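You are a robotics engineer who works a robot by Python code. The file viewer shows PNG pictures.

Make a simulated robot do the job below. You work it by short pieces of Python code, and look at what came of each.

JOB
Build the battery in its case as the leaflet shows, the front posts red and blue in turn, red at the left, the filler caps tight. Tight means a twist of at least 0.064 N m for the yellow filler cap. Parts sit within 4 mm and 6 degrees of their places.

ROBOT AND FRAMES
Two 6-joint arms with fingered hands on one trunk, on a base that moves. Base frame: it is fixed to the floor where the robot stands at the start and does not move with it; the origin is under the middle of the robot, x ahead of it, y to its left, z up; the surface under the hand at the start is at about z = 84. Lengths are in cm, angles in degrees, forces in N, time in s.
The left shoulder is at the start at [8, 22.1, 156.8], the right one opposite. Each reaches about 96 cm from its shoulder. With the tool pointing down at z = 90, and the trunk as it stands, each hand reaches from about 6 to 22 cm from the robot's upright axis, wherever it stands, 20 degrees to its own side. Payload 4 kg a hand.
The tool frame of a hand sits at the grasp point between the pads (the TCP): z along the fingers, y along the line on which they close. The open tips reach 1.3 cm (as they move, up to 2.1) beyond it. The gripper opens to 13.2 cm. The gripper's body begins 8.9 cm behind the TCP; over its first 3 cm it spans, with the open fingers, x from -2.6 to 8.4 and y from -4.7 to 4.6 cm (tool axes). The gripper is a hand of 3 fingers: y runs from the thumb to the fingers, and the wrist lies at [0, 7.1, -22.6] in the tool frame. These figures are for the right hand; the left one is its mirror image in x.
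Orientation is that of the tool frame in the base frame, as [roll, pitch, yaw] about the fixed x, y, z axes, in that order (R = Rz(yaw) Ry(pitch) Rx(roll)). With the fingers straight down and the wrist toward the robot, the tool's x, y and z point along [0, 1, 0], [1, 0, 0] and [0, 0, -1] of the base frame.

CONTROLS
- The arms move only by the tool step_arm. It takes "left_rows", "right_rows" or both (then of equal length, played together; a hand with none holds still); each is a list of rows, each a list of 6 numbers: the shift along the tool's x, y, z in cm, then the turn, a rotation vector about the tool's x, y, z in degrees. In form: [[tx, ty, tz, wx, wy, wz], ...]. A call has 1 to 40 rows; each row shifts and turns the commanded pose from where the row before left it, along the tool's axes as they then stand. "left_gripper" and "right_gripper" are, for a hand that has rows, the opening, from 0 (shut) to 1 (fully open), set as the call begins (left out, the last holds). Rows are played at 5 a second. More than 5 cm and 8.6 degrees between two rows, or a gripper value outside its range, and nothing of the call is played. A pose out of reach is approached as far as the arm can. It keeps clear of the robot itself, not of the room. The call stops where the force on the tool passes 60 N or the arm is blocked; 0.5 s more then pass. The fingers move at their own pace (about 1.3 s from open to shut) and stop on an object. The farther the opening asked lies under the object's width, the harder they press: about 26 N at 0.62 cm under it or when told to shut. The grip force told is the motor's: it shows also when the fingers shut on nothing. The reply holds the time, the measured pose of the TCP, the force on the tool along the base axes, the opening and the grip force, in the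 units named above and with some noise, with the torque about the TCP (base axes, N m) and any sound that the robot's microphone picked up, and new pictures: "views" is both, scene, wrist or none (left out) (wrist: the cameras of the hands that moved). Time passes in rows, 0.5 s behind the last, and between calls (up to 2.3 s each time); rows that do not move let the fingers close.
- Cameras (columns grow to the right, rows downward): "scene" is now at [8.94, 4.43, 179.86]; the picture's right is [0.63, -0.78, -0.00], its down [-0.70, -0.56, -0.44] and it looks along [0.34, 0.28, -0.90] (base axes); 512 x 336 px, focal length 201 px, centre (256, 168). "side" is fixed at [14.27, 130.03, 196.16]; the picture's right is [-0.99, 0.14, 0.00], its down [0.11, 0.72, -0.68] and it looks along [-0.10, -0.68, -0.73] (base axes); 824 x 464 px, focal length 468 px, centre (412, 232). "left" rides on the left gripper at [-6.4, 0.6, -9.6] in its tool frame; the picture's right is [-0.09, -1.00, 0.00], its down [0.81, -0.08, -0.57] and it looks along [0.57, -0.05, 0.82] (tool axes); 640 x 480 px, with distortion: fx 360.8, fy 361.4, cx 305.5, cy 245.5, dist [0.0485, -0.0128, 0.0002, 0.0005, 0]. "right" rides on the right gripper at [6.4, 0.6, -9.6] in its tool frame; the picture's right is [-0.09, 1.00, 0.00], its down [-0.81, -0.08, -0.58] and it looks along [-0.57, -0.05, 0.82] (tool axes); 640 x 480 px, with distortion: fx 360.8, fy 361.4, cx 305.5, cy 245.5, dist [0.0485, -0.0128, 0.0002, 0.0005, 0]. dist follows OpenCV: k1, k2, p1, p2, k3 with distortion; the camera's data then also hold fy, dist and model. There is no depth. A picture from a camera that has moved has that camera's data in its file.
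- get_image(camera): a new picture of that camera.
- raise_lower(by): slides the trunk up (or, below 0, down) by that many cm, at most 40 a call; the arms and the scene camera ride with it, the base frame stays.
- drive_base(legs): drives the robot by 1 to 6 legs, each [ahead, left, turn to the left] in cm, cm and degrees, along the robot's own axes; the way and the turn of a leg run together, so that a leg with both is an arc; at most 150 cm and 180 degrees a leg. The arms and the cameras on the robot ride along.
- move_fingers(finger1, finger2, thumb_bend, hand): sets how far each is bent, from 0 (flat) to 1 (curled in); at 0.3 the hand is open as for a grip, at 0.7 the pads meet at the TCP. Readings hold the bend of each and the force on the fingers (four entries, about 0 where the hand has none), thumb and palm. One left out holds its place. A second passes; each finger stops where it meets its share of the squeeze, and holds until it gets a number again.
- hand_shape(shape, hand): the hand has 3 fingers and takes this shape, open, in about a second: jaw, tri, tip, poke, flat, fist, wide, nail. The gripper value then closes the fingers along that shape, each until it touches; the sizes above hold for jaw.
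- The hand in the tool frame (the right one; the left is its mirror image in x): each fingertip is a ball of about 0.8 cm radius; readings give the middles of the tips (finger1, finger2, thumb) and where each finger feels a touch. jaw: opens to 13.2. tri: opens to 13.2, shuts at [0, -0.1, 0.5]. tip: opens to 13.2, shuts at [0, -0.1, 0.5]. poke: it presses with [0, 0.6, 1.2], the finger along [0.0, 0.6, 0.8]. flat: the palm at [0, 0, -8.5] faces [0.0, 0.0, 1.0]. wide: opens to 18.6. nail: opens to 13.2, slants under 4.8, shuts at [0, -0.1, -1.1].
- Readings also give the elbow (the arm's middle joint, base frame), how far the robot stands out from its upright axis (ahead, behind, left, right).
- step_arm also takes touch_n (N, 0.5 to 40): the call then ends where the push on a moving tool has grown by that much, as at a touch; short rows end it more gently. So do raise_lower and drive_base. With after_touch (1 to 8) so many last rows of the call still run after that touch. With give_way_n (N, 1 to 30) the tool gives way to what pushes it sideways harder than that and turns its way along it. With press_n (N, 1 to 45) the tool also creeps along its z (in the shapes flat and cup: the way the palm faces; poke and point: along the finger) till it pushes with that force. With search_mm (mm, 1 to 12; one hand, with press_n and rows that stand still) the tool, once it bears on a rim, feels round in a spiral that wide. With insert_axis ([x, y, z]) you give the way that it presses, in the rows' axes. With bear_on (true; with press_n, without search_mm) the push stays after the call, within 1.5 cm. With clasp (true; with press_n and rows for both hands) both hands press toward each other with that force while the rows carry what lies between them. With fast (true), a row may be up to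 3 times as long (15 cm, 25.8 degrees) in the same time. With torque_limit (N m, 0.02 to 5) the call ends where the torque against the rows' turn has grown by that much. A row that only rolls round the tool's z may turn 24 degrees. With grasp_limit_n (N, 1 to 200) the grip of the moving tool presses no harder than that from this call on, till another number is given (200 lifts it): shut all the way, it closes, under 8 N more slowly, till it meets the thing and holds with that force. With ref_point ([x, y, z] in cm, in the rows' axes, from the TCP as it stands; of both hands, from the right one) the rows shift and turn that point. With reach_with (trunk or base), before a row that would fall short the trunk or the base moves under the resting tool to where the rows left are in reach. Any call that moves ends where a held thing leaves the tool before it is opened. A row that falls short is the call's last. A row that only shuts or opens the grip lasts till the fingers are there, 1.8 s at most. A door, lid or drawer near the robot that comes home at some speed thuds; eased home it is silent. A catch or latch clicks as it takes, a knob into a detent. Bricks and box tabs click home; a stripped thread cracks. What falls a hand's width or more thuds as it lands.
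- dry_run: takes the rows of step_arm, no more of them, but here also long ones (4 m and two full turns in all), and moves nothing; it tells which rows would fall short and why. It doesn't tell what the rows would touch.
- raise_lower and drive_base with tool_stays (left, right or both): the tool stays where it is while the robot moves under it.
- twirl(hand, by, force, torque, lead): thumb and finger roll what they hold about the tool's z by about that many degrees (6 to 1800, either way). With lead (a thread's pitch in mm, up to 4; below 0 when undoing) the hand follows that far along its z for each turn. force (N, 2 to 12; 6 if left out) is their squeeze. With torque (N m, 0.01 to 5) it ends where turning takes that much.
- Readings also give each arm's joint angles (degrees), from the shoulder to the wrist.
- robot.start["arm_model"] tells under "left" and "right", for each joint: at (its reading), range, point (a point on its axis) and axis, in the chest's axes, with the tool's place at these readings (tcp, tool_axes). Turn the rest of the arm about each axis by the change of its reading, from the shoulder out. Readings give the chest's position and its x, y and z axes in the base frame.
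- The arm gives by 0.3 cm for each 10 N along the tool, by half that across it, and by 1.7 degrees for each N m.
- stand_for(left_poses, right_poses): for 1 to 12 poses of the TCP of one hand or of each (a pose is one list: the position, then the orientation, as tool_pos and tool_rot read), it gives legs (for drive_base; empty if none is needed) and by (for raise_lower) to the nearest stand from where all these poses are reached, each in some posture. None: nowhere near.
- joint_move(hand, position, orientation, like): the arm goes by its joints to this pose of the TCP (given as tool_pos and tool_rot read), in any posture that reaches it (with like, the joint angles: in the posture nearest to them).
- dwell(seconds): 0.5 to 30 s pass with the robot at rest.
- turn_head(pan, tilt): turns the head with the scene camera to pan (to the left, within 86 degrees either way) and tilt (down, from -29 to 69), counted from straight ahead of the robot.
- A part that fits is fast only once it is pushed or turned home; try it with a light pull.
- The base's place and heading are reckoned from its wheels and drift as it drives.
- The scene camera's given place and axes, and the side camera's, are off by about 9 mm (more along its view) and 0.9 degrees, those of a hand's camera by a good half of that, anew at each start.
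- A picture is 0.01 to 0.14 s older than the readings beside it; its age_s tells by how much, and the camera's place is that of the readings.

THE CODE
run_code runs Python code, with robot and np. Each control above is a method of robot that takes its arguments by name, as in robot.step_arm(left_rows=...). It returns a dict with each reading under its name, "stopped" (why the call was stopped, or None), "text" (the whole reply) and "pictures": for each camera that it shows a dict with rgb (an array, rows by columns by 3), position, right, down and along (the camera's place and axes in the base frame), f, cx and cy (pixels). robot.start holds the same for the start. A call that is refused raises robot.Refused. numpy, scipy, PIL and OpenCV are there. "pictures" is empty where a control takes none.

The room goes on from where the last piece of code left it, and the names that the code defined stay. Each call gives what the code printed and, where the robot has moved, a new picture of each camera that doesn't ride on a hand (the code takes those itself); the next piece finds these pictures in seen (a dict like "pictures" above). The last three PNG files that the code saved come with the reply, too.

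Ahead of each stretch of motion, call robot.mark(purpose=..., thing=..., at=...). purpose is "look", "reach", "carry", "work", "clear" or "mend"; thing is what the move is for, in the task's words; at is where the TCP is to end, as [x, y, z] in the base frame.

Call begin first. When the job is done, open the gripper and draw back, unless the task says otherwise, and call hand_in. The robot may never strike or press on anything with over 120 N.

Request:
begin()

```text
The code runs in /workdir/runs/start0.
t: 0.0
left_tool_pos: [72.77, 22.15, 103.68]
left_tool_rot: [151.4, 0.0, 90.0]
left_wrist_force: [-0.3, -0.2, 0.2]
left_moment: [-0.02, 0.03, -0.01]
left_width: 13.19
left_grip_force: 0.0
left_shape: jaw
left_bend: [0.3, 0.3, 0.3]
left_finger forces: [0.0, 0.0, 0.1, 0.1, 0.0, 0.0]
left_fingertips: [[-1.17, 7.39, 0.52], [1.22, 7.42, 0.55], [0.05, -7.56, 0.42]]
left_joint angles: [0.0, 36.7, 0.0, 56.6, 0.0, -104.5, 0.0]
left_elbow: [33.41, 22.42, 128.98]
right_tool_pos: [56.68, 3.0, 98.55]
right_tool_rot: [-179.9, 0.0, 90.0]
right_wrist_force: [0.1, -0.4, 0.7]
right_moment: [-0.02, 0.04, 0.02]
right_width: 13.21
right_grip_force: 0.1
right_shape: jaw
right_bend: [0.3, 0.3, 0.3]
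right_finger forces: [0.1, 0.0, 0.0, 0.0, 0.1, 0.0]
right_fingertips: [[1.2, 7.37, 0.46], [-1.27, 7.36, 0.49], [-0.04, -7.45, 0.48]]
right_joint angles: [-24.3, 41.7, 0.0, 37.8, 17.1, -115.8, 26.8]
right_elbow: [33.14, -10.54, 131.25]
trunk travel left (down, up): [-82.0, 2.0]
robot x, y, heading: [-0.24, -0.17, 0.1]
stands out: [80.7, 29.0, 29.4, 31.5]
chest position: [0.55, 0.1, 156.77]
chest axes: [[1.0, 0.0, -0.0035], [0.0, 1.0, -0.0007], [0.0035, 0.0007, 1.0]]
head pan, tilt: [39.1, 63.5]
at 0 s; pictures: scene, side
```

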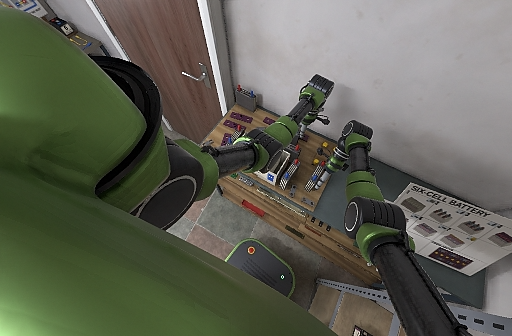

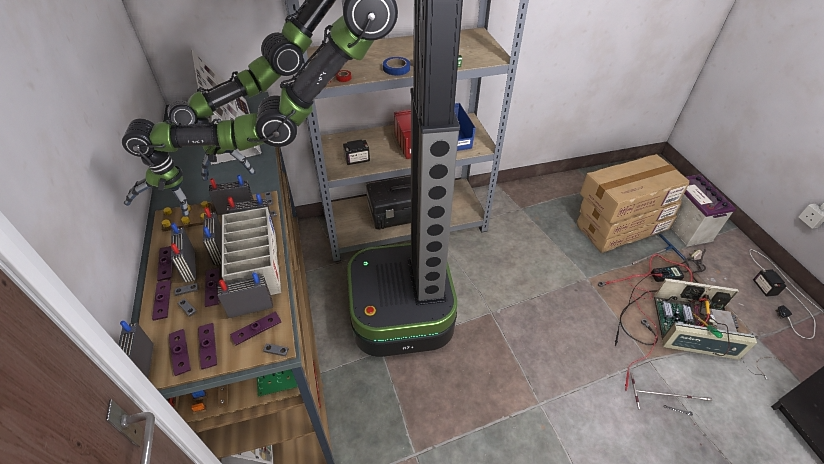

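```python
from PIL import Image
import cv2, json
print(robot.start.keys())
print(robot.start['arm_model'])
def save(p,name,scale=1,box=None):
    im=Image.fromarray(p['rgb'] if isinstance(p,dict) else p)
    if box: im=im.crop(box)
    if scale!=1: im=im.resize((int(im.width*scale),int(im.height*scale)),Image.LANCZOS)
    im.save(name)
P=robot.start['pictures']
for k,v in P.items(): print(k,{a:b for a,b in v.items() if a!='rgb'})
r=robot.get_image(camera='left'); print(r.keys()); pl=r['pictures']['left']
print({a:b for a,b in pl.items() if a!='rgb'})
pr=robot.get_image(camera='right')['pictures']['right']
save(P['side'],'side.png',4,(100,150,330,420))
save(pl,'l.png',2);save(pr,'r.png',2)
```

```text
dict_keys(['stopped', 'text', 't', 'left_tool_pos', 'left_tool_rot', 'left_wrist_force', 'left_moment', 'left_width', 'left_grip_force', 'left_shape', 'left_bend', 'left_finger forces', 'left_fingertips', 'left_joint angles', 'left_elbow', 'right_tool_pos', 'right_tool_rot', 'right_wrist_force', 'right_moment', 'right_width', 'right_grip_force', 'right_shape', 'right_bend', 'right_finger forces', 'right_fingertips', 'right_joint angles', 'right_elbow', 'trunk travel left (down, up)', 'robot x, y, heading', 'stands out', 'chest position', 'chest axes', 'head pan, tilt', 'pictures', 'arm_model'])
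{'left': {'at': [0.0, 36.68, 0.0, 56.62, 0.0, -104.52, 0.03], 'range': [[-107.0, 107.0], [-66.0, 124.0], [0.0, 0.0], [2.0, 147.0], [-164.0, 164.0], [-115.0, 115.0], [-172.0, 172.0]], 'point': [[7.41, 21.96, 10.42], [7.45, 21.97, 0.06], [14.2, 21.98, -8.94], [32.99, 21.99, -27.66], [44.14, 21.99, -30.78], [67.36, 21.99, -29.36], [66.02, 22.0, -36.23]], 'axis': [[-0.0035, -0.0007, 1.0], [0.0, -1.0, -0.0007], [0.0, 0.0, 0.0], [0.0, -1.0, -0.0007], [-0.9981, 0.0, -0.0611], [0.0, -1.0, -0.0007], [0.191, -0.0007, 0.9816]], 'slides': [False, False, False, False, False, False, False], 'tcp': [72.1, 22.01, -52.52], 'tool_axes': [[-0.0004, 1.0, 0.0008], [0.8747, 0.0, 0.4846], [0.4846, 0.0009, -0.8747]]}, 'right': {'at': [-24.34, 41.74, 0.0, 37.85, 17.06, -115.83, 26.76], 'range': [[-107.0, 107.0], [-66.0, 124.0], [0.0, 0.0], [2.0, 147.0], [-164.0, 164.0], [-115.0, 115.0], [-172.0, 172.0]], 'point': [[7.41, -22.2, 10.39], [7.45, -22.2, 0.02], [14.3, -19.1, -8.34], [32.86, -10.72, -25.33], [42.06, -6.57, -31.01], [62.92, 2.86, -35.13], [58.45, 2.87, -40.52]], 'axis': [[0.0035, 0.0007, -1.0], [0.4121, -0.9111, 0.0008], [0.0, 0.0, 0.0], [0.4121, -0.9111, 0.0008], [0.8968, 0.4054, -0.1773], [0.3467, -0.8927, -0.2879], [-0.6383, 0.0004, -0.7698]], 'slides': [False, False, False, False, False, False, False], 'tcp': [55.98, 2.88, -57.73], 'tool_axes': [[-0.0001, 1.0, 0.0006], [1.0, 0.0001, 0.0058], [0.0058, 0.0006, -1.0]]}}
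scene {'position': array([  8.94,   4.43, 179.86]), 'right': array([ 0.63  , -0.7766, -0.0017]), 'down': array([-0.6966, -0.5641, -0.4434]), 'along': array([ 0.3434,  0.2805, -0.8963]), 'f': 200.8, 'cx': 256.0, 'cy': 168.0, 'age_s': 0.086}
right {'position': array([ 57.29,   9.36, 108.25]), 'right': array([ 0.9957, -0.0926, -0.0021]), 'down': array([-0.0745, -0.8139,  0.5763]), 'along': array([-0.0551, -0.5736, -0.8172]), 'f': 360.8, 'cx': 305.5, 'cy': 245.5, 'fy': 361.4, 'dist': array([ 0.0485, -0.0128,  0.0002,  0.0005,  0.    ]), 'model': 'radial', 'age_s': 0.074}
left {'position': array([ 68.78,  15.73, 112.52]), 'right': array([-0.8735, -0.0937, -0.4776]), 'down': array([-0.3432,  0.8144,  0.4679]), 'along': array([ 0.3451,  0.5727, -0.7436]), 'f': 360.8, 'cx': 305.5, 'cy': 245.5, 'fy': 361.4, 'dist': array([ 0.0485, -0.0128,  0.0002,  0.0005,  0.    ]), 'model': 'radial', 'age_s': 0.074}
side {'position': array([ 14.27, 130.03, 196.16]), 'right': array([-0.9895,  0.1448,  0.    ]), 'down': array([ 0.1056,  0.7216, -0.6842]), 'along': array([-0.0991, -0.677 , -0.7293]), 'f': 467.5, 'cx': 412.0, 'cy': 232.0, 'age_s': 0.08}
dict_keys(['stopped', 'text', 'taken', 'pictures'])
{'position': array([ 68.78,  15.73, 112.52]), 'right': array([-0.8735, -0.0937, -0.4776]), 'down': array([-0.3432,  0.8144,  0.4679]), 'along': array([ 0.3451,  0.5727, -0.7436]), 'f': 360.8, 'cx': 305.5, 'cy': 245.5, 'fy': 361.4, 'dist': array([ 0.0485, -0.0128,  0.0002,  0.0005,  0.    ]), 'model': 'radial', 'age_s': 0.074}
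at 0 s; pictures: side.png, l.png, r.png
```

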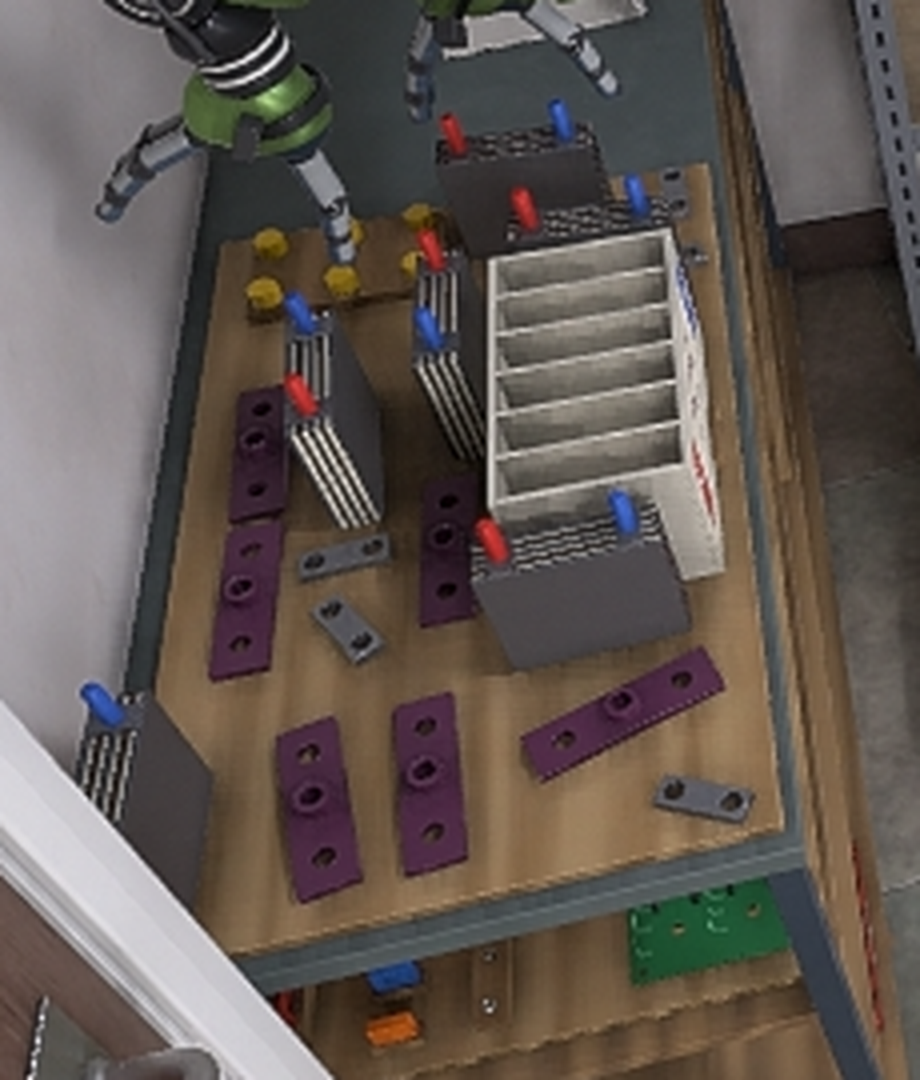

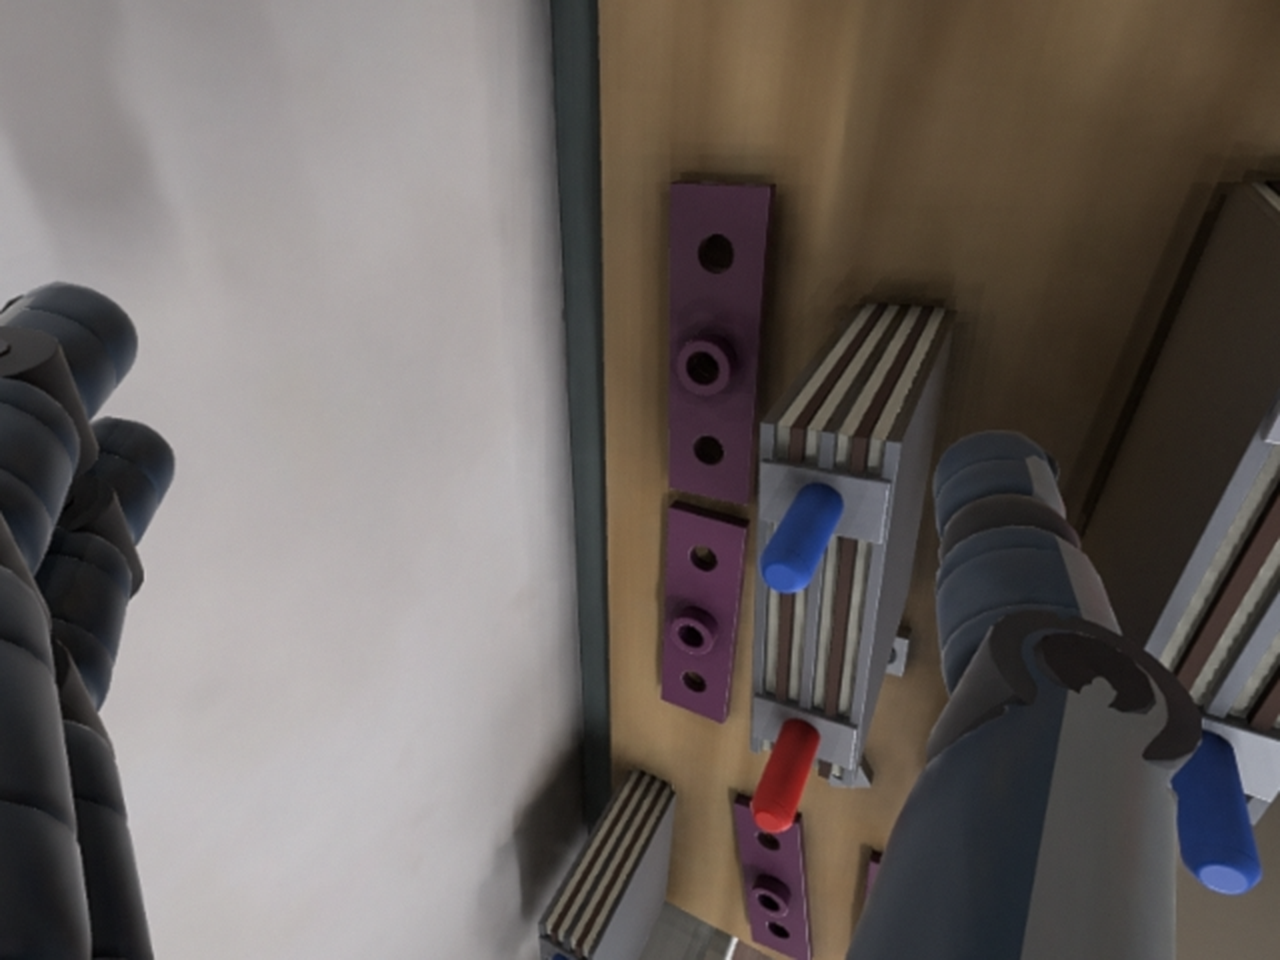

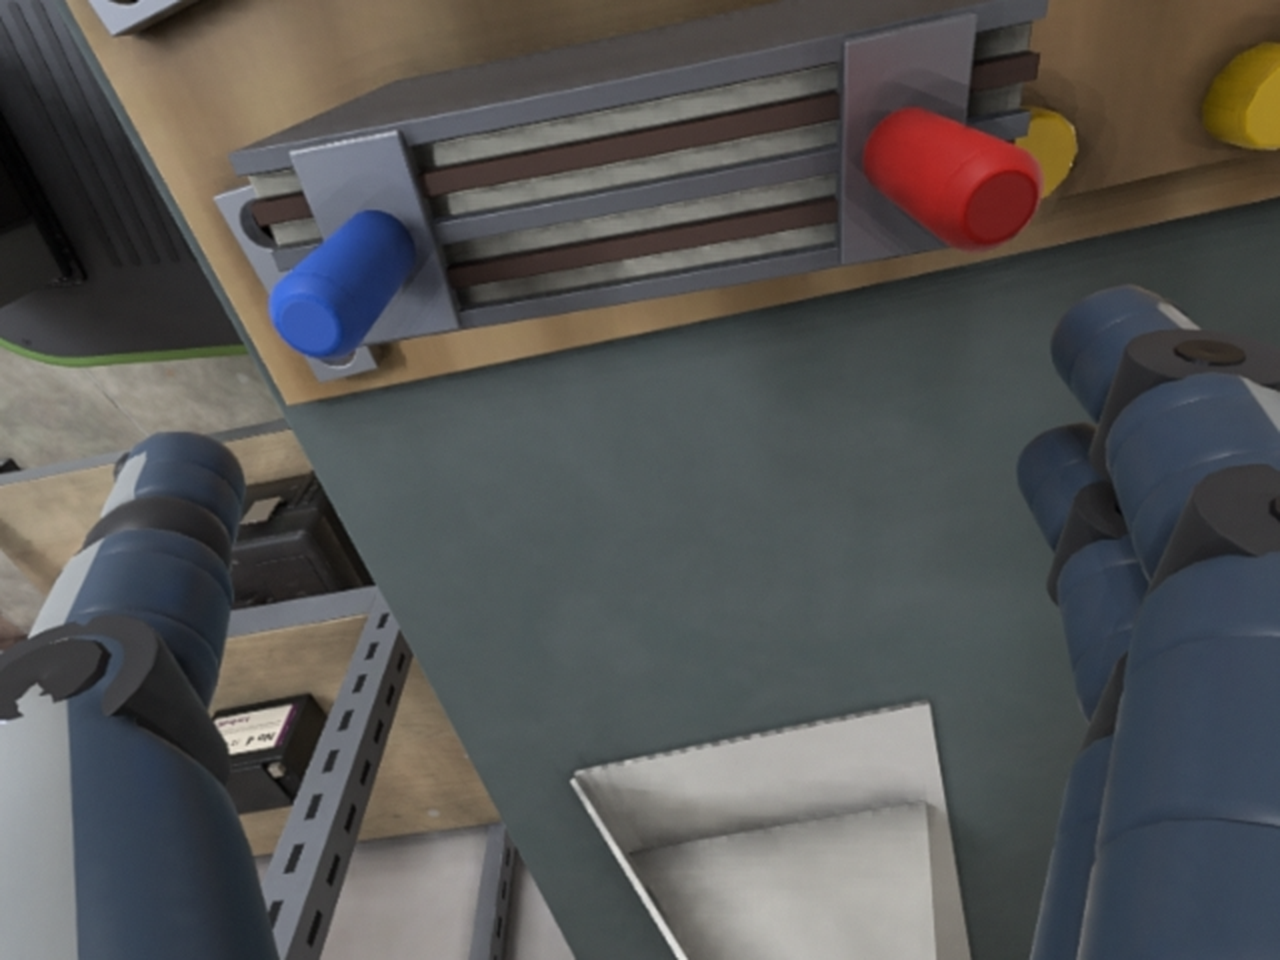

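```python
save(P['scene'],'a.png',7,(380,170,512,290))
save(P['scene'],'b.png',7,(200,80,360,230))
save(P['side'],'c.png',6,(170,30,300,190))
```

```text
at 0 s; pictures: a.png, b.png, c.png
```

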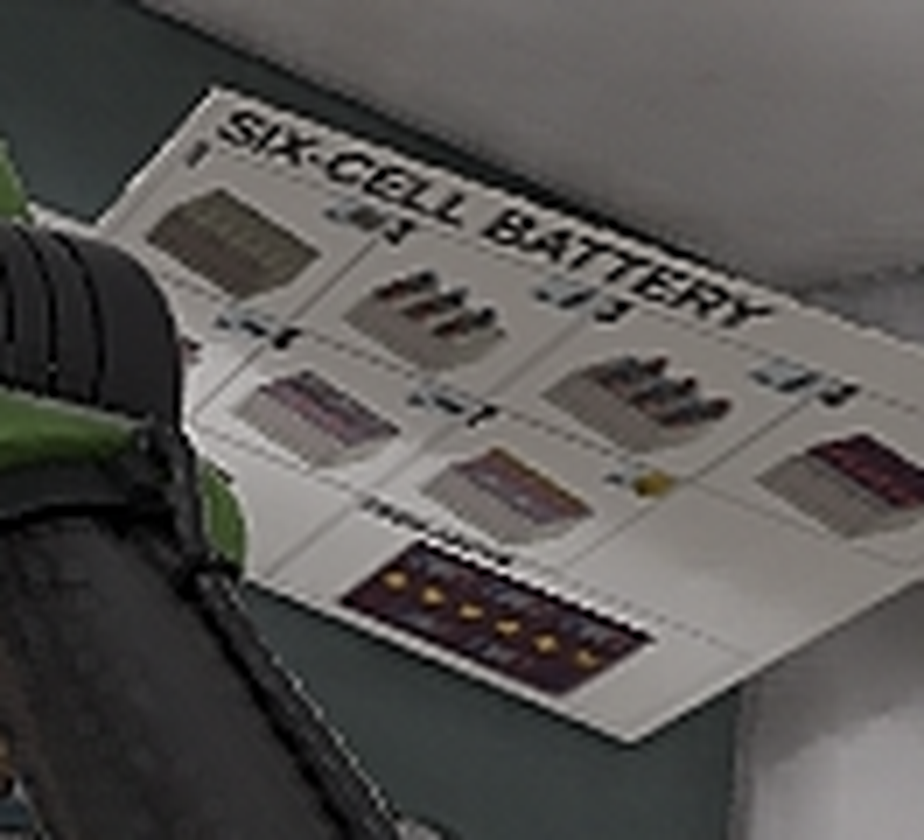

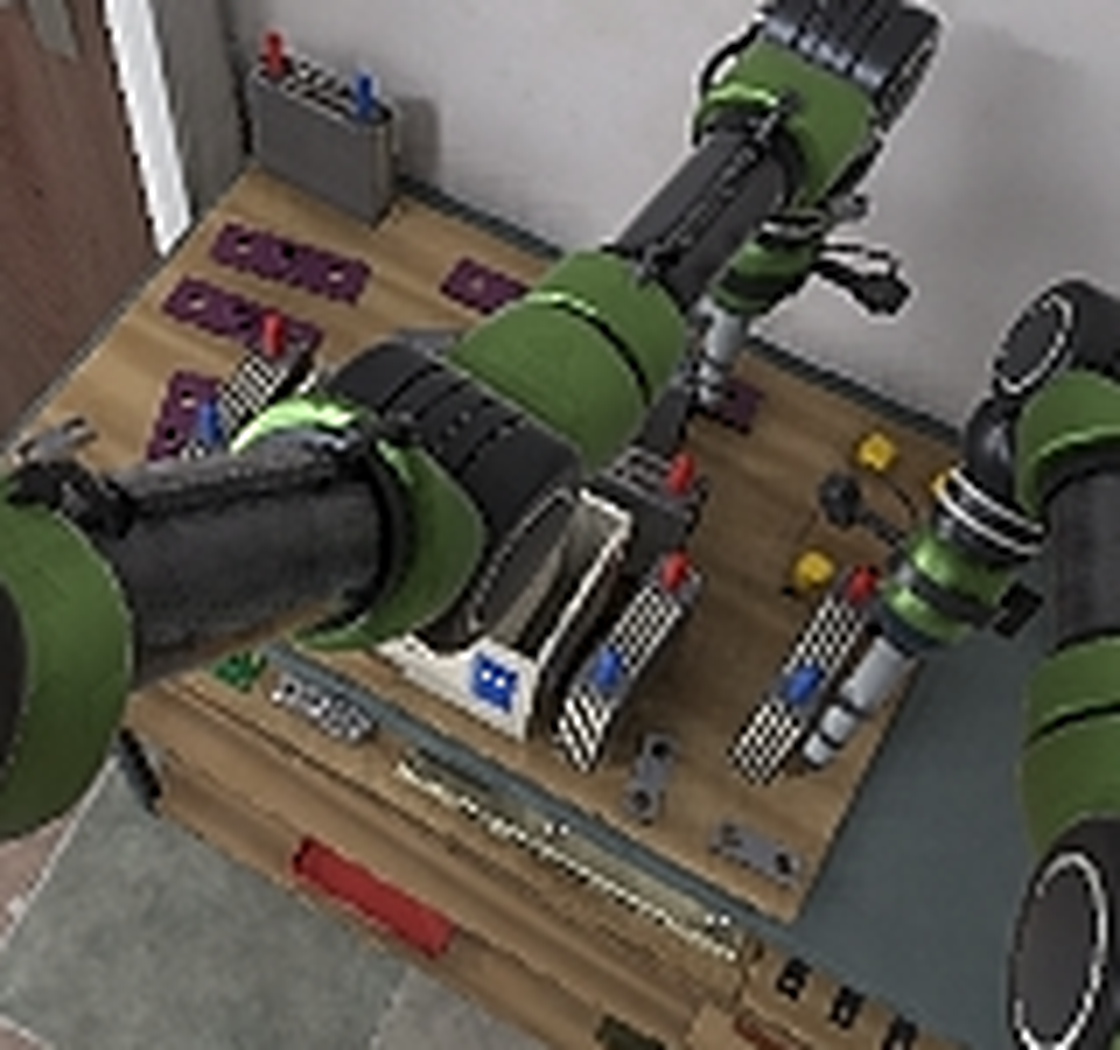

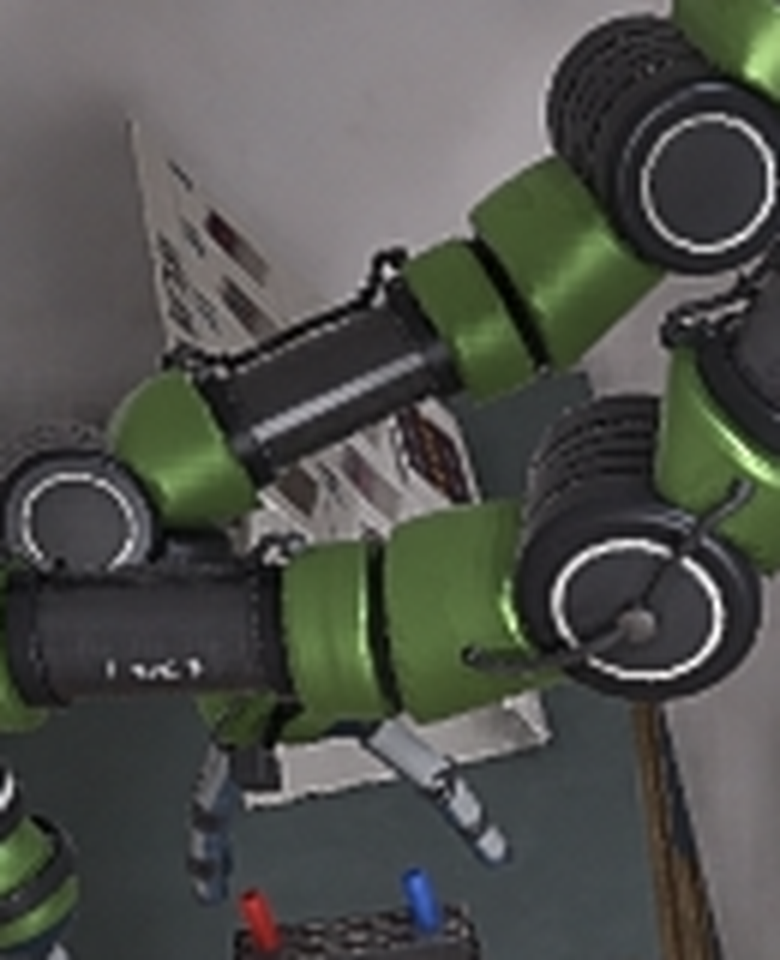

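```python
from scipy.spatial.transform import Rotation as Rot
def Rm(rpy): return Rot.from_euler('xyz',rpy,degrees=True).as_matrix()
def rpy(R): return Rot.from_matrix(R).as_euler('xyz',degrees=True)
def Kd(p):
    return np.array([[p['f'],0,p['cx']],[0,p.get('fy',p['f']),p['cy']],[0,0,1.]]), np.array(p.get('dist',np.zeros(5)),float)
def camR(p): return np.array([p['right'],p['down'],p['along']]).T
def ray(p,u,v):
    K,d=Kd(p); x=cv2.undistortPoints(np.array([[[u,v]]],float),K,d)[0,0]
    r=camR(p)@np.array([x[0],x[1],1]); return r/np.linalg.norm(r)
def atz(p,u,v,z):
    r=ray(p,u,v); o=np.array(p['position']); return o+r*(z-o[2])/r[2]
def proj(p,X):
    X=np.atleast_2d(X).astype(float); K,d=Kd(p); c=(X-p['position'])@camR(p)
    return cv2.projectPoints(c,np.zeros(3),np.zeros(3),K,d)[0][:,0]
def tri(obs):
    A=np.zeros((3,3));b=np.zeros(3)
    for p,u,v in obs:
        r=ray(p,u,v);M=np.eye(3)-np.outer(r,r);A+=M;b+=M@p['position']
    X=np.linalg.solve(A,b); return X,[np.round(proj(p,X)[0]-[u,v],1) for p,u,v in obs]
np.set_printoptions(precision=2,suppress=True,linewidth=160)
P0=dict(P); P0['left']=pl; P0['right']=pr
robot.mark(purpose='look',thing='leaflet')
r=robot.turn_head(pan=-35,tilt=48)
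ps=r['pictures']['scene']; print({a:b for a,b in ps.items() if a!='rgb'})
save(ps,'a.png',5,(150,90,380,280))
```

```text
{'position': array([ 10.82,  -4.87, 181.98]), 'right': array([-0.57, -0.82,  0.  ]), 'down': array([-0.61,  0.42, -0.67]), 'along': array([ 0.55, -0.38, -0.74]), 'f': 200.8, 'cx': 256.0, 'cy': 168.0, 'age_s': 0.078}
at 2 s; pictures: scene, side, a.png
```

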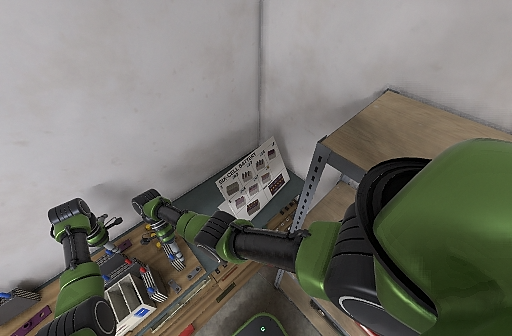

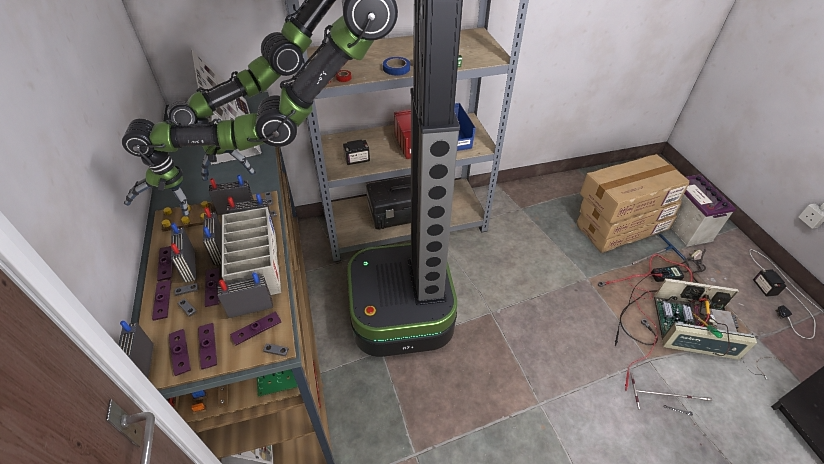

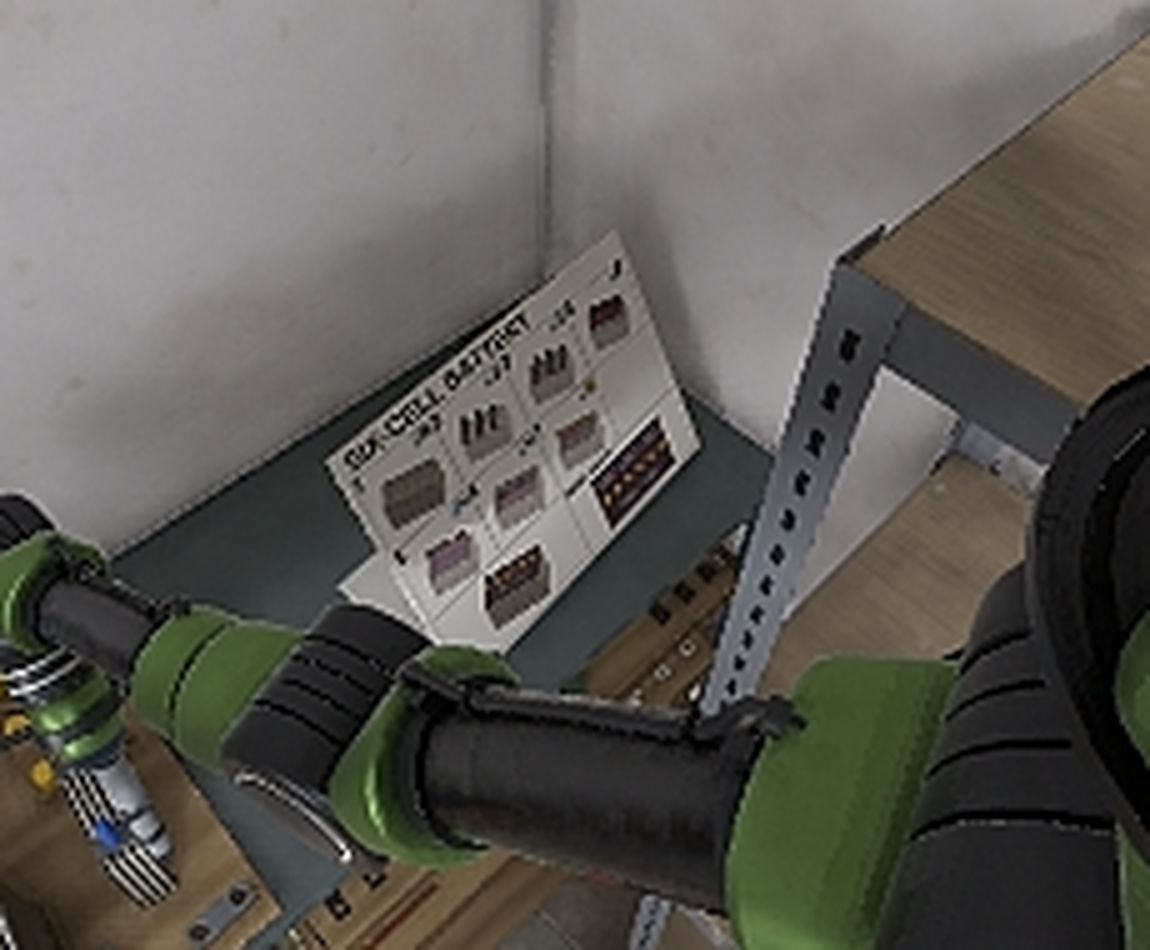

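```python
S0=P0['scene'];SD=P0['side']
print('TR',tri([(ps,272.8,136),(SD,191.7,49.7)]))
print('BR',atz(ps,290.2,179.4,83),atz(S0,470.3,276,83))
print('BL',atz(SD,261.3,153,83))
print('TL',tri([(ps,215,182),(S0,410.7,182.6)]))
def sd(u,v): return (SD,100+u/4,150+v/4)
def s0(u,v): return (S0,200+u/7,80+v/7)
def L0(u,v): return (pl,u/2,v/2)
def R0(u,v): return (pr,u/2,v/2)
print('pack right blue top',tri([sd(556,104),s0(805,678),R0(308,318)]))
print('pack right red top',tri([sd(447,118),s0(865,578),R0(1003,205)]))
print('pack2 blue',tri([sd(632,180),s0(610,662)]),'red',tri([sd(519,192),s0(678,562)]))
print('pack back blue',tri([sd(292,298),L0(780,575)]),'red',tri([sd(293,379),L0(772,820)]))
print('pack mid blue',tri([sd(423,313),L0(1225,875)]),'red',tri([sd(426,237),s0(682,460)]))
print('pack left red',tri([sd(485,525),s0(272,320)]),'blue',tri([sd(617,495),s0(207,410)]))
print('pack far blue',tri([sd(90,690),s0(365,78)]))
print('cover hole',tri([sd(261,408),L0(716,253)]),tri([sd(256,489),L0(708,450)]),tri([sd(239,644),L0(694,682)]))
print('board corner',tri([sd(708,165),R0(288,403),s0(793,922)]))
def ortho(p,z,x0,x1,y0,y1,s):
    # picture: up = +x, left = +y
    xs=np.arange(x1,x0,-1/s); ys=np.arange(y1,y0,-1/s)
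    X,Y=np.meshgrid(xs,ys,indexing='ij'); W=np.stack([X,Y,np.full_like(X,z)],-1).reshape(-1,3)
    c=(W-p['position'])@camR(p); K,d=Kd(p)
    x=c[:,0]/c[:,2];y=c[:,1]/c[:,2];r2=x*x+y*y;k=1+d[0]*r2+d[1]*r2*r2
    u=K[0,0]*(x*k+2*d[2]*x*y+d[3]*(r2+2*x*x))+K[0,2];v=K[1,1]*(y*k+d[2]*(r2+2*y*y)+2*d[3]*x*y)+K[1,2]
    bad=(c[:,2]<=0)|(r2>3.5); u[bad]=-10
    return cv2.remap(p['rgb'],u.reshape(X.shape).astype('f'),v.reshape(X.shape).astype('f'),cv2.INTER_CUBIC)
def grid(im,x0,x1,y0,y1,s,st=5):
    im=im.copy(); ov=im.copy()
    for x in np.arange(np.ceil(x0/st)*st,x1,st):
        v=int(round((x1-x)*s));cv2.line(ov,(0,v),(im.shape[1],v),(0,255,255),1)
    for y in np.arange(np.ceil(y0/st)*st,y1,st):
        u=int(round((y1-y)*s));cv2.line(ov,(u,0),(u,im.shape[0]),(0,255,255),1)
    im=cv2.addWeighted(im,0.7,ov,0.3,0)
    for x in np.arange(np.ceil(x0/st)*st,x1,st): cv2.putText(im,'%g'%x,(2,int((x1-x)*s)-2),0,0.45,(0,255,255),1)
    for y in np.arange(np.ceil(y0/st)*st,y1,st): cv2.putText(im,'%g'%y,(int((y1-y)*s)+2,12),0,0.45,(0,255,255),1)
    return im
def og(p,z,box,s,name=None,st=5):
    im=grid(ortho(p,z,*box,s),*box,s,st)
    if name: save(im,name)
    return im
og(SD,84,(35,90,-15,75),14,'a.png'); og(S0,84,(35,90,-15,75),14,'b.png');
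```

```text
TR (array([ 76.13, -62.4 , 110.38]), [array([0.6, 2.1]), array([-2.7, -2.1])])
BR [ 63.25 -68.06  83.  ] [ 63.57 -68.15  83.  ]
BL [ 51.52 -25.9   83.  ]
TL (array([ 63.62, -20.76, 114.57]), [array([0.1, 0.1]), array([ 0.1, -0.1])])
pack right blue top (array([52.84,  6.51, 98.69]), [array([-0.7, -0.9]), array([0.5, 0.8]), array([ -4.7, -21.2])])
pack right red top (array([61.41,  7.2 , 98.88]), [array([-1.3, -1. ]), array([0.6, 0.6]), array([-12.5, -24.9])])
pack2 blue (array([46.01, 17.05, 98.68]), [array([-0.6, -0.2]), array([-0.3,  0.3])]) red (array([54.37, 17.66, 99.15]), [array([-0.9, -0.3]), array([-0.4,  0.4])])
pack back blue (array([69.91, 26.54, 98.74]), [array([-2.5,  0.1]), array([14.2,  0.5])]) red (array([68.15, 34.9 , 98.91]), [array([-2.6,  0.1]), array([11.4,  1.3])])
pack mid blue (array([59.94, 29.68, 98.68]), [array([-1.3,  0.7]), array([13.,  3.])]) red (array([60.75, 21.81, 99.33]), [array([-1.5, -0.5]), array([-0.6,  0.7])])
pack left red (array([52.27, 50.76, 99.96]), [array([-0.3, -0.1]), array([-0.1,  0.1])]) blue (array([44.  , 49.33, 99.69]), [array([0.3, 0.1]), array([ 0.1, -0.1])])
pack far blue (array([ 73.93,  60.24, 100.44]), [array([-1.3, -0.4]), array([-0.3,  0.4])])
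cover hole (array([77.65, 23.94, 84.9 ]), [array([-2.1, -0. ]), array([ 7.5, -0.3])]) (array([76.28, 32.42, 85.04]), [array([-2.4, -0. ]), array([7. , 0.1])]) (array([74.42, 46.78, 85.19]), [array([-2.5,  0. ]), array([5.7, 0.3])])
board corner (array([44.33, -1.85, 84.01]), [array([-0.8, -1.7]), array([ 1.9, -8.5]), array([-0.3,  0.9])])
at 2 s; pictures: a.png, b.png
```

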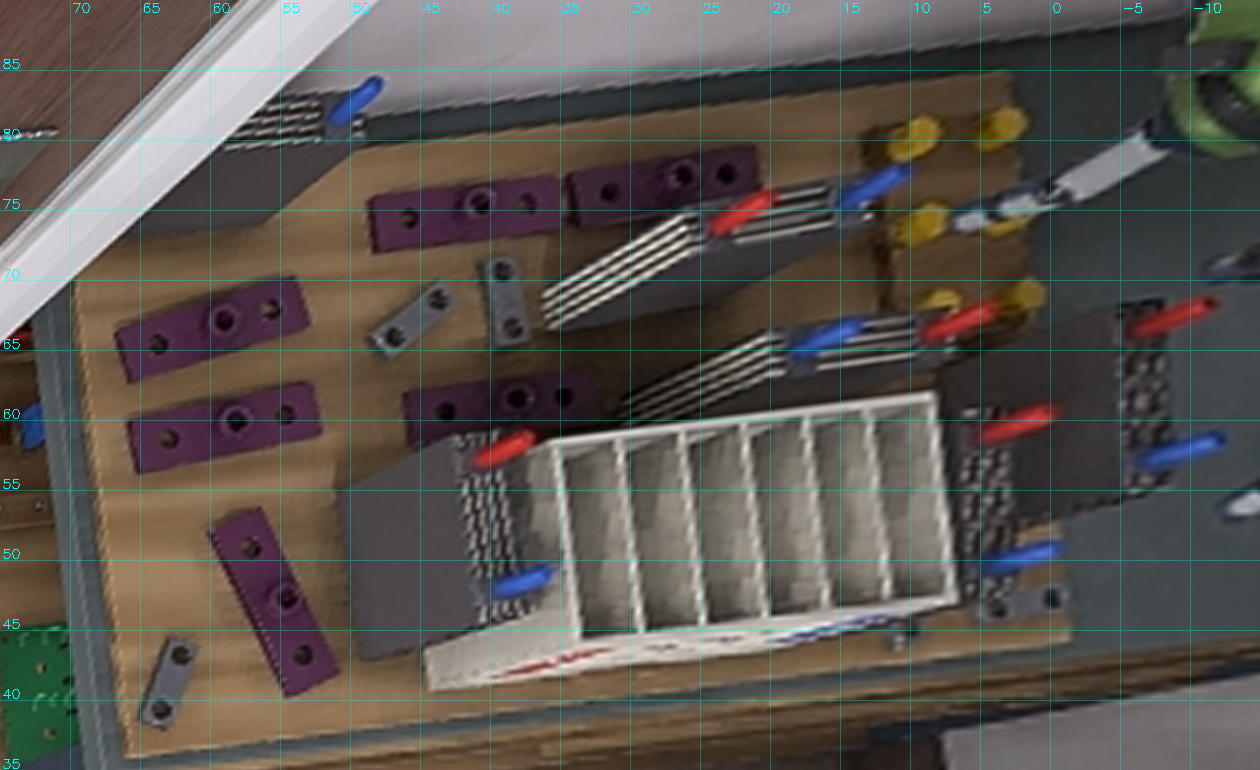

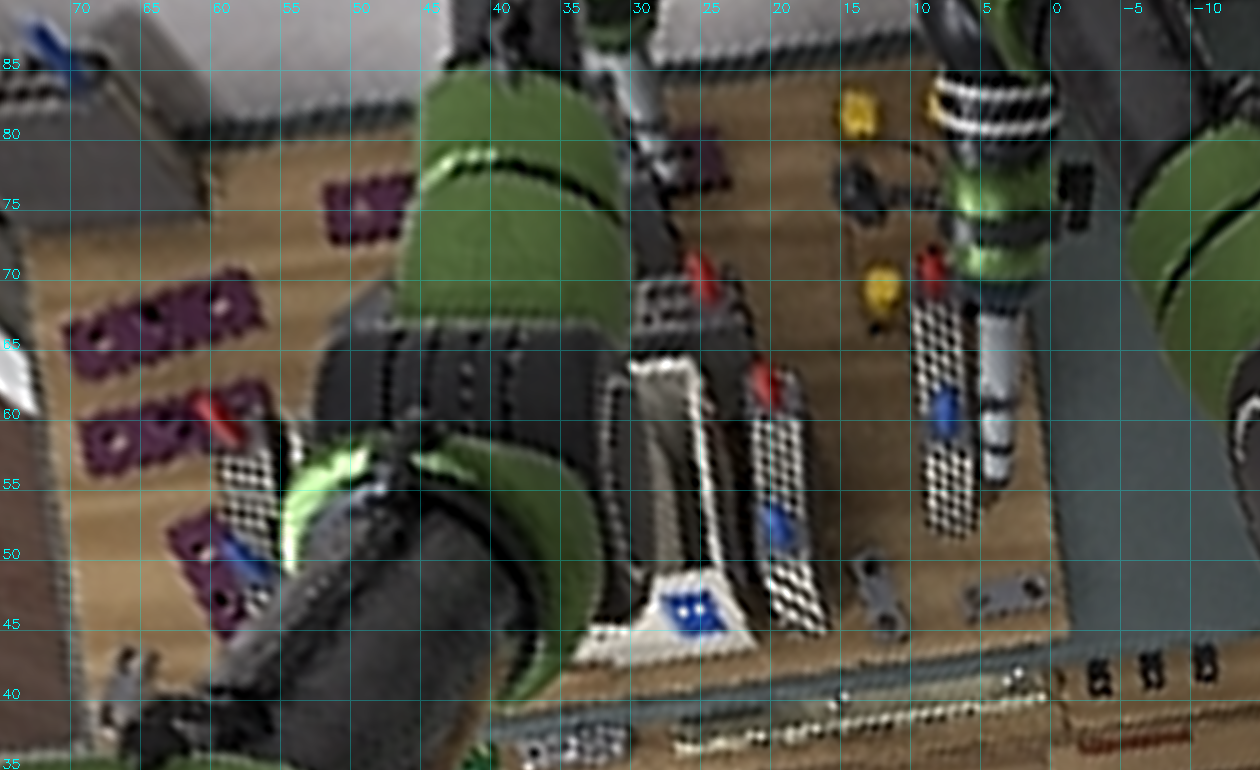

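```python
AM=robot.start['arm_model']
from scipy.optimize import least_squares
st=r
CH=np.array(robot.start['chest position']); CA=np.array(robot.start['chest axes']).T
def rod(a,t):
    K=np.array([[0,-a[2],a[1]],[a[2],0,-a[0]],[-a[1],a[0],0]]);return np.eye(3)+np.sin(t)*K+(1-np.cos(t))*K@K
JI=[0,1,3,4,5,6]
MD={}
for h in AM:
    m=AM[h]; ax=np.array(m['axis'])[JI]; ax/=np.linalg.norm(ax,axis=1)[:,None]
    MD[h]=dict(at=np.array(m['at'])[JI],ax=ax,pt=np.array(m['point'])[JI],rg=np.array(m['range'])[JI],tcp=np.array(m['tcp']),R=Rot.from_matrix(np.array(m['tool_axes']).T).as_matrix())
def fk(h,q,ch=None):
    m=MD[h];R=CA.copy();t=(CH if ch is None else np.array(ch)).copy();pts=[];axs=[]
    for i in range(6):
        pts.append(R@m['pt'][i]+t);axs.append(R@m['ax'][i])
        Ri=rod(m['ax'][i],np.radians(q[i]-m['at'][i])); t=t+R@(m['pt'][i]-Ri@m['pt'][i]);R=R@Ri
    return R@m['tcp']+t,R@m['R'],np.array(pts),np.array(axs)
def ik(h,p,R,q0,ch=None,lim=True,it=60):
    q=np.array(q0,float);m=MD[h]
    for k in range(it):
        pp,RR,pts,axs=fk(h,q,ch)
        e=np.r_[p-pp,20*Rot.from_matrix(R@RR.T).as_rotvec()]
        if np.linalg.norm(e)<0.02:break
        J=np.vstack([np.cross(axs,pp-pts).T,20*axs.T])
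        dq=np.degrees(J.T@np.linalg.solve(J@J.T+0.5*np.eye(6),e)); dq*=min(1,20/np.abs(dq).max())
        q=q+dq
        if lim:q=np.clip(q,m['rg'][:,0],m['rg'][:,1])
    return q,np.linalg.norm(e)
def Rd(psi,tx=0,ty=0): return Rm([180,0,psi])@Rot.from_rotvec([tx,ty,0],degrees=True).as_matrix()
def ikall(h,p,R,ch=None):
    out=[]
    for j5,j6,j7 in [(0,-80,0),(40,-70,100),(-40,-70,-100),(-40,-70,100),(40,-70,-100),(90,-40,150),(-90,-40,-150),(90,-40,-150),(-90,-40,150),(140,60,0),(-140,60,0)]:
        q,e=ik(h,np.array(p,float),R,[0,40,50,j5,j6,j7],ch)
        if e<0.1 and not any(np.abs(q-o).max()<3 for o in out): out.append(q)
    return out
for h in ['left','right']:
    q=np.array(robot.start[h+'_joint angles'])[JI]; a=fk(h,q); print(a[0],rpy(a[1]),a[2])
for dz in [0,-15]:
  ch=CH+[0,0,dz]
  for nm,p in [('case',(50,34,96)),('case hi',(50,34,112)),('far',(73,64,95)),('back',(70,30,95)),('rightpack',(57,7,95))]:
    print(dz,nm)
    for psi in range(-180,180,30):
        print('   ',psi,[np.round(q).astype(int).tolist() for q in ikall('left',p,Rd(psi+6.5),ch)])
```

```text
[ 72.48  22.07 103.99] [151.19   0.    89.99] [[  8.    22.07 167.15]
 [  8.    22.07 156.79]
 [ 33.45  22.07 128.99]
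 [ 44.59  22.07 125.83]
 [ 67.82  22.07 127.17]
 [ 66.46  22.07 120.3 ]]
[56.29  2.89 98.78] [179.94   0.02  89.92] [[  8.   -22.09 167.15]
 [  8.   -22.1  156.78]
 [ 33.31 -10.66 131.31]
 [ 42.49  -6.53 125.58]
 [ 63.33   2.88 121.35]
 [ 58.84   2.89 115.98]]
0 case
    -180 [[25, 11, 81, 39, -104, 78], [25, 11, 81, -141, 104, -102]]
    -150 [[25, 5, 89, 39, -86, 102], [25, 5, 89, -141, 86, -78]]
    -120 [[23, 0, 95, 30, -68, 129], [23, 0, 95, -150, 68, -51]]
    -90 [[18, -2, 98, 9, -56, 167]]
    -60 [[12, -2, 97, -18, -59, -151], [12, -2, 97, 162, 59, 29]]
    -30 [[8, 2, 93, -35, -74, -118], [8, 2, 93, 145, 74, 62]]
    0 [[7, 8, 86, -40, -93, -92], [7, 8, 86, 140, 93, 88]]
    30 [[8, 13, 79, -37, -110, -68], [8, 13, 79, 143, 110, 112]]
    60 []
    90 []
    120 []
    150 []
0 case hi
    -180 []
    -150 [[25, 10, 110, 41, -106, 118], [25, 10, 110, -139, 106, -62]]
    -120 [[23, 5, 116, 28, -91, 142], [23, 5, 116, -152, 91, -38]]
    -90 [[18, 3, 119, 7, -83, 171]]
    -60 [[12, 4, 119, -16, -85, -159]]
    -30 [[8, 7, 114, -34, -96, -133], [8, 7, 114, 146, 96, 47]]
    0 [[7, 12, 108, -44, -112, -110], [7, 12, 108, 136, 112, 70]]
    30 []
    60 []
    90 []
    120 []
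    150 []
0 far
    -180 []
    -150 []
    -120 []
    -90 []
    -60 []
    -30 []
    0 []
    30 []
    60 []
    90 []
    120 []
    150 []
0 back
    -180 []
    -150 [[13, 42, 31, 42, -62, 96], [13, 42, 31, -138, 62, -84]]
    -120 [[11, 33, 47, 29, -49, 132], [11, 33, 47, -151, 49, -48]]
    -90 []
    -60 [[4, 33, 47, -28, -48, -134], [4, 33, 47, 152, 48, 46]]
    -30 [[1, 41, 32, -42, -61, -98], [1, 41, 32, 138, 61, 82]]
    0 []
    30 []
    60 []
    90 []
    120 []
    150 []
0 rightpack
    -180 [[-9, 17, 71, 39, -79, 102], [-9, 17, 72, -141, 79, -78]]
    -150 [[-12, 12, 79, 29, -62, 131], [-12, 12, 79, -151, 62, -49]]
    -120 [[-16, 10, 82, 6, -52, 171]]
    -90 [[-21, 11, 81, -21, -56, -147], [-21, 11, 81, 159, 56, 33]]
    -60 [[-24, 15, 75, -36, -71, -113], [-24, 15, 75, 144, 71, 67]]
    -30 [[-25, 21, 66, -40, -89, -87], [-25, 21, 66, 140, 89, 93]]
    0 [[-24, 28, 55, -35, -103, -62], [-24, 28, 55, 145, 103, 118]]
    30 [[-21, 34, 44, -22, -113, -34], [-21, 34, 44, 158, 113, 146]]
    60 []
    90 [[-14, 36, 41, 15, -115, 22]]
    120 [[-11, 31, 50, 30, -108, 50], [-11, 31, 50, -150, 108, -130]]
    150 [[-9, 24, 61, 39, -95, 76], [-9, 24, 61, -141, 95, -104]]
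-15 case
    -180 []
    -150 [[25, 9, 109, 41, -105, 117], [25, 9, 109, -139, 105, -63]]
    -120 [[23, 5, 115, 28, -90, 141], [23, 5, 115, -152, 90, -39]]
    -90 [[18, 2, 118, 7, -81, 170]]
    -60 [[12, 3, 117, -16, -83, -159]]
    -30 [[8, 6, 113, -33, -95, -132], [8, 6, 113, 147, 95, 48]]
    0 [[7, 11, 107, -44, -111, -109], [7, 11, 107, 136, 111, 71]]
    30 []
    60 []
    90 []
    120 []
    150 []
-15 case hi
    -180 []
    -150 []
    -120 [[23, 20, 127, 30, -114, 155], [23, 20, 127, -150, 114, -25]]
    -90 []
    -60 [[12, 19, 129, -16, -110, -166], [12, 19, 129, 164, 110, 14]]
    -30 []
    0 []
    30 []
    60 []
    90 []
    120 []
    150 []
-15 far
    -180 []
    -150 []
    -120 []
    -90 []
    -60 []
    -30 []
    0 []
    30 []
    60 []
    90 []
    120 []
    150 []
-15 back
    -180 [[14, 44, 53, 40, -100, 89], [14, 44, 53, -140, 100, -91]]
    -150 [[13, 36, 67, 36, -85, 116], [13, 36, 67, -144, 85, -64]]
    -120 [[11, 31, 75, 22, -73, 145], [11, 31, 75, -158, 73, -35]]
    -90 []
    -60 [[4, 31, 75, -21, -72, -147], [4, 31, 75, 159, 72, 33]]
    -30 [[1, 36, 67, -36, -85, -117], [1, 36, 67, 144, 85, 63]]
    0 [[1, 43, 54, -40, -99, -90], [1, 43, 54, 140, 99, 90]]
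    30 [[2, 53, 36, -34, -110, -61], [2, 53, 36, 146, 110, 119]]
    60 []
    90 []
    120 []
    150 [[13, 53, 35, 34, -111, 60]]
-15 rightpack
    -180 [[-9, 19, 94, 39, -98, 117], [-9, 19, 94, -141, 98, -63]]
    -150 [[-12, 15, 100, 25, -84, 143], [-12, 15, 100, -155, 84, -37]]
    -120 []
    -90 [[-21, 13, 102, -17, -79, -155], [-21, 13, 102, 163, 79, 25]]
    -60 [[-24, 17, 97, -34, -91, -127], [-24, 17, 97, 146, 91, 53]]
    -30 [[-25, 22, 89, -42, -107, -103], [-25, 22, 89, 138, 107, 77]]
    0 []
    30 []
    60 []
    90 []
    120 []
    150 [[-9, 25, 86, 43, -114, 93], [-9, 25, 86, -137, 114, -87]]
at 2 s; pictures: none, as the robot has not moved
```

```python
print('shelf foot',atz(SD,336,262,0),atz(SD,483,232,0))
for z in (140,150,160): print(z,atz(ps,318,141,z),atz(ps,388,89,z))
print('base front',atz(SD,352,300,28),atz(SD,350,265,28),atz(SD,455,300,28),atz(SD,400,330,28),atz(SD,400,243,28))
print('bench edge',atz(SD,301,365,83),atz(SD,281,160,83))
TL=np.array([63.6,-21,113]);TR=np.array([76,-63,112]);BL=np.array([51.5,-25.9,83.5]);BR=np.array([63.4,-68,83.5])
CAM0={'right':(np.array([6.4,.6,-9.6]),np.array([[-0.0926,0.9957,0.0],[-0.8139,-0.0745,-0.5763],[-0.5736,-0.0551,0.8172]]).T)}
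def campose(h,p,R):
    t,Rc=CAM0[h]; Rw=R@Rc
    d=dict(P0[h]); d.update(position=p+R@t,right=Rw[:,0],down=Rw[:,1],along=Rw[:,2]); return d
q0=np.array(robot.start['right_joint angles'])[JI]
res=[]
for x in (40,46,52):
 for y in (-15,-22,-29):
  for z in (108,114,120):
   for roll in (120,135,150):
    for yaw in (70,90,110):
     for pit in (-15,0,15):
      p=np.array([x,y,z],float);R=Rm([roll,pit,yaw]);c=campose('right',p,R)
      uv=proj(c,[TL,TR,BR,BL])
      if uv.min()<5 or uv[:,0].max()>530 or uv[:,0].min()<110 or uv[:,1].max()>475: continue
      q,e=ik('right',p,R,q0)
      if e>0.1: continue
      res.append((cv2.contourArea(uv.astype('f')),np.abs(q-q0).max(),x,y,z,roll,pit,yaw,np.round(q),np.round(uv).tolist()))
res.sort(key=lambda a:-a[0])
for a in res[:12]: print(a)
```

```text
shelf foot [ 31.66 -35.95   0.  ] [-52.8  -46.15   0.  ]
140 [ 39.83 -49.42 140.  ] [  46.74 -100.15  140.  ]
150 [ 32.92 -38.8  150.  ] [ 38.19 -77.45 150.  ]
160 [ 26.01 -28.19 160.  ] [ 29.63 -54.76 160.  ]
base front [23.05 10.2  28.  ] [22.83 -9.51 28.  ] [-21.19  16.67  28.  ] [ 4.33 28.01 28.  ] [ -1.8  -19.71  28.  ]
bench edge [34.59 68.05 83.  ] [ 43.63 -20.27  83.  ]
(81801.34673511283, np.float64(94.47879149029323), 40, -22, 108, 120, 0, 110, array([ 18., -32., 132.,  12., -85., -37.]), [[512.0, 176.0], [432.0, 467.0], [219.0, 458.0], [135.0, 195.0]])
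(67307.66744574491, np.float64(103.95436950582892), 40, -22, 114, 120, -15, 90, array([ 15., -33., 142.,  19., -93.,  -9.]), [[446.0, 63.0], [499.0, 346.0], [313.0, 389.0], [140.0, 215.0]])
(65488.076842245064, np.float64(105.27579523967931), 40, -22, 114, 135, 15, 110, array([  -4.,  -24.,  143.,  -14., -109.,  -22.]), [[487.0, 167.0], [353.0, 398.0], [184.0, 332.0], [146.0, 78.0]])
(55716.99806446745, np.float64(98.02588070700533), 46, -15, 114, 120, -15, 90, array([ -7., -22., 136.,  12., -91.,  12.]), [[439.0, 182.0], [499.0, 410.0], [309.0, 444.0], [128.0, 301.0]])
(54176.84978217416, np.float64(89.06453549019332), 46, -15, 108, 120, 0, 90, array([-18., -23., 127.,  -6., -85.,  17.]), [[508.0, 190.0], [451.0, 396.0], [263.0, 403.0], [112.0, 247.0]])
(53291.590377419954, np.float64(95.02668108931321), 40, -15, 108, 135, 15, 110, array([ -23.,  -24.,  133.,  -16., -103.,   -2.]), [[506.0, 279.0], [365.0, 452.0], [195.0, 382.0], [170.0, 173.0]])
(50897.93286731292, np.float64(104.31977983503809), 40, -15, 114, 120, -15, 90, array([ -9., -33., 142.,  11., -86.,  13.]), [[457.0, 152.0], [504.0, 378.0], [324.0, 415.0], [171.0, 268.0]])
(50198.665498183924, np.float64(94.75338535853028), 40, -15, 108, 120, 0, 90, array([-24., -32., 133.,  -8., -82.,  24.]), [[518.0, 157.0], [458.0, 366.0], [281.0, 376.0], [163.0, 215.0]])
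(48270.83706347586, np.float64(103.2847304932565), 40, -15, 114, 135, 15, 110, array([ -23.,  -21.,  141.,  -17., -115.,   -5.]), [[441.0, 239.0], [338.0, 423.0], [177.0, 358.0], [139.0, 147.0]])
(46409.75072999479, np.float64(103.06451145685547), 40, -15, 114, 120, -15, 70, array([-28., -31., 141.,  -5., -86.,  50.]), [[446.0, 41.0], [507.0, 248.0], [346.0, 310.0], [172.0, 220.0]])
(46061.93732584966, np.float64(91.68527534459737), 40, -15, 108, 120, 15, 90, array([-36., -28., 129., -23., -92.,  30.]), [[490.0, 167.0], [386.0, 338.0], [221.0, 325.0], [125.0, 149.0]])
(45588.956864901644, np.float64(97.02936299533066), 46, -15, 114, 120, -15, 70, array([-21., -21., 135.,  -2., -89.,  43.]), [[429.0, 88.0], [503.0, 278.0], [337.0, 336.0], [142.0, 263.0]])
at 2 s; pictures: none, as the robot has not moved
```

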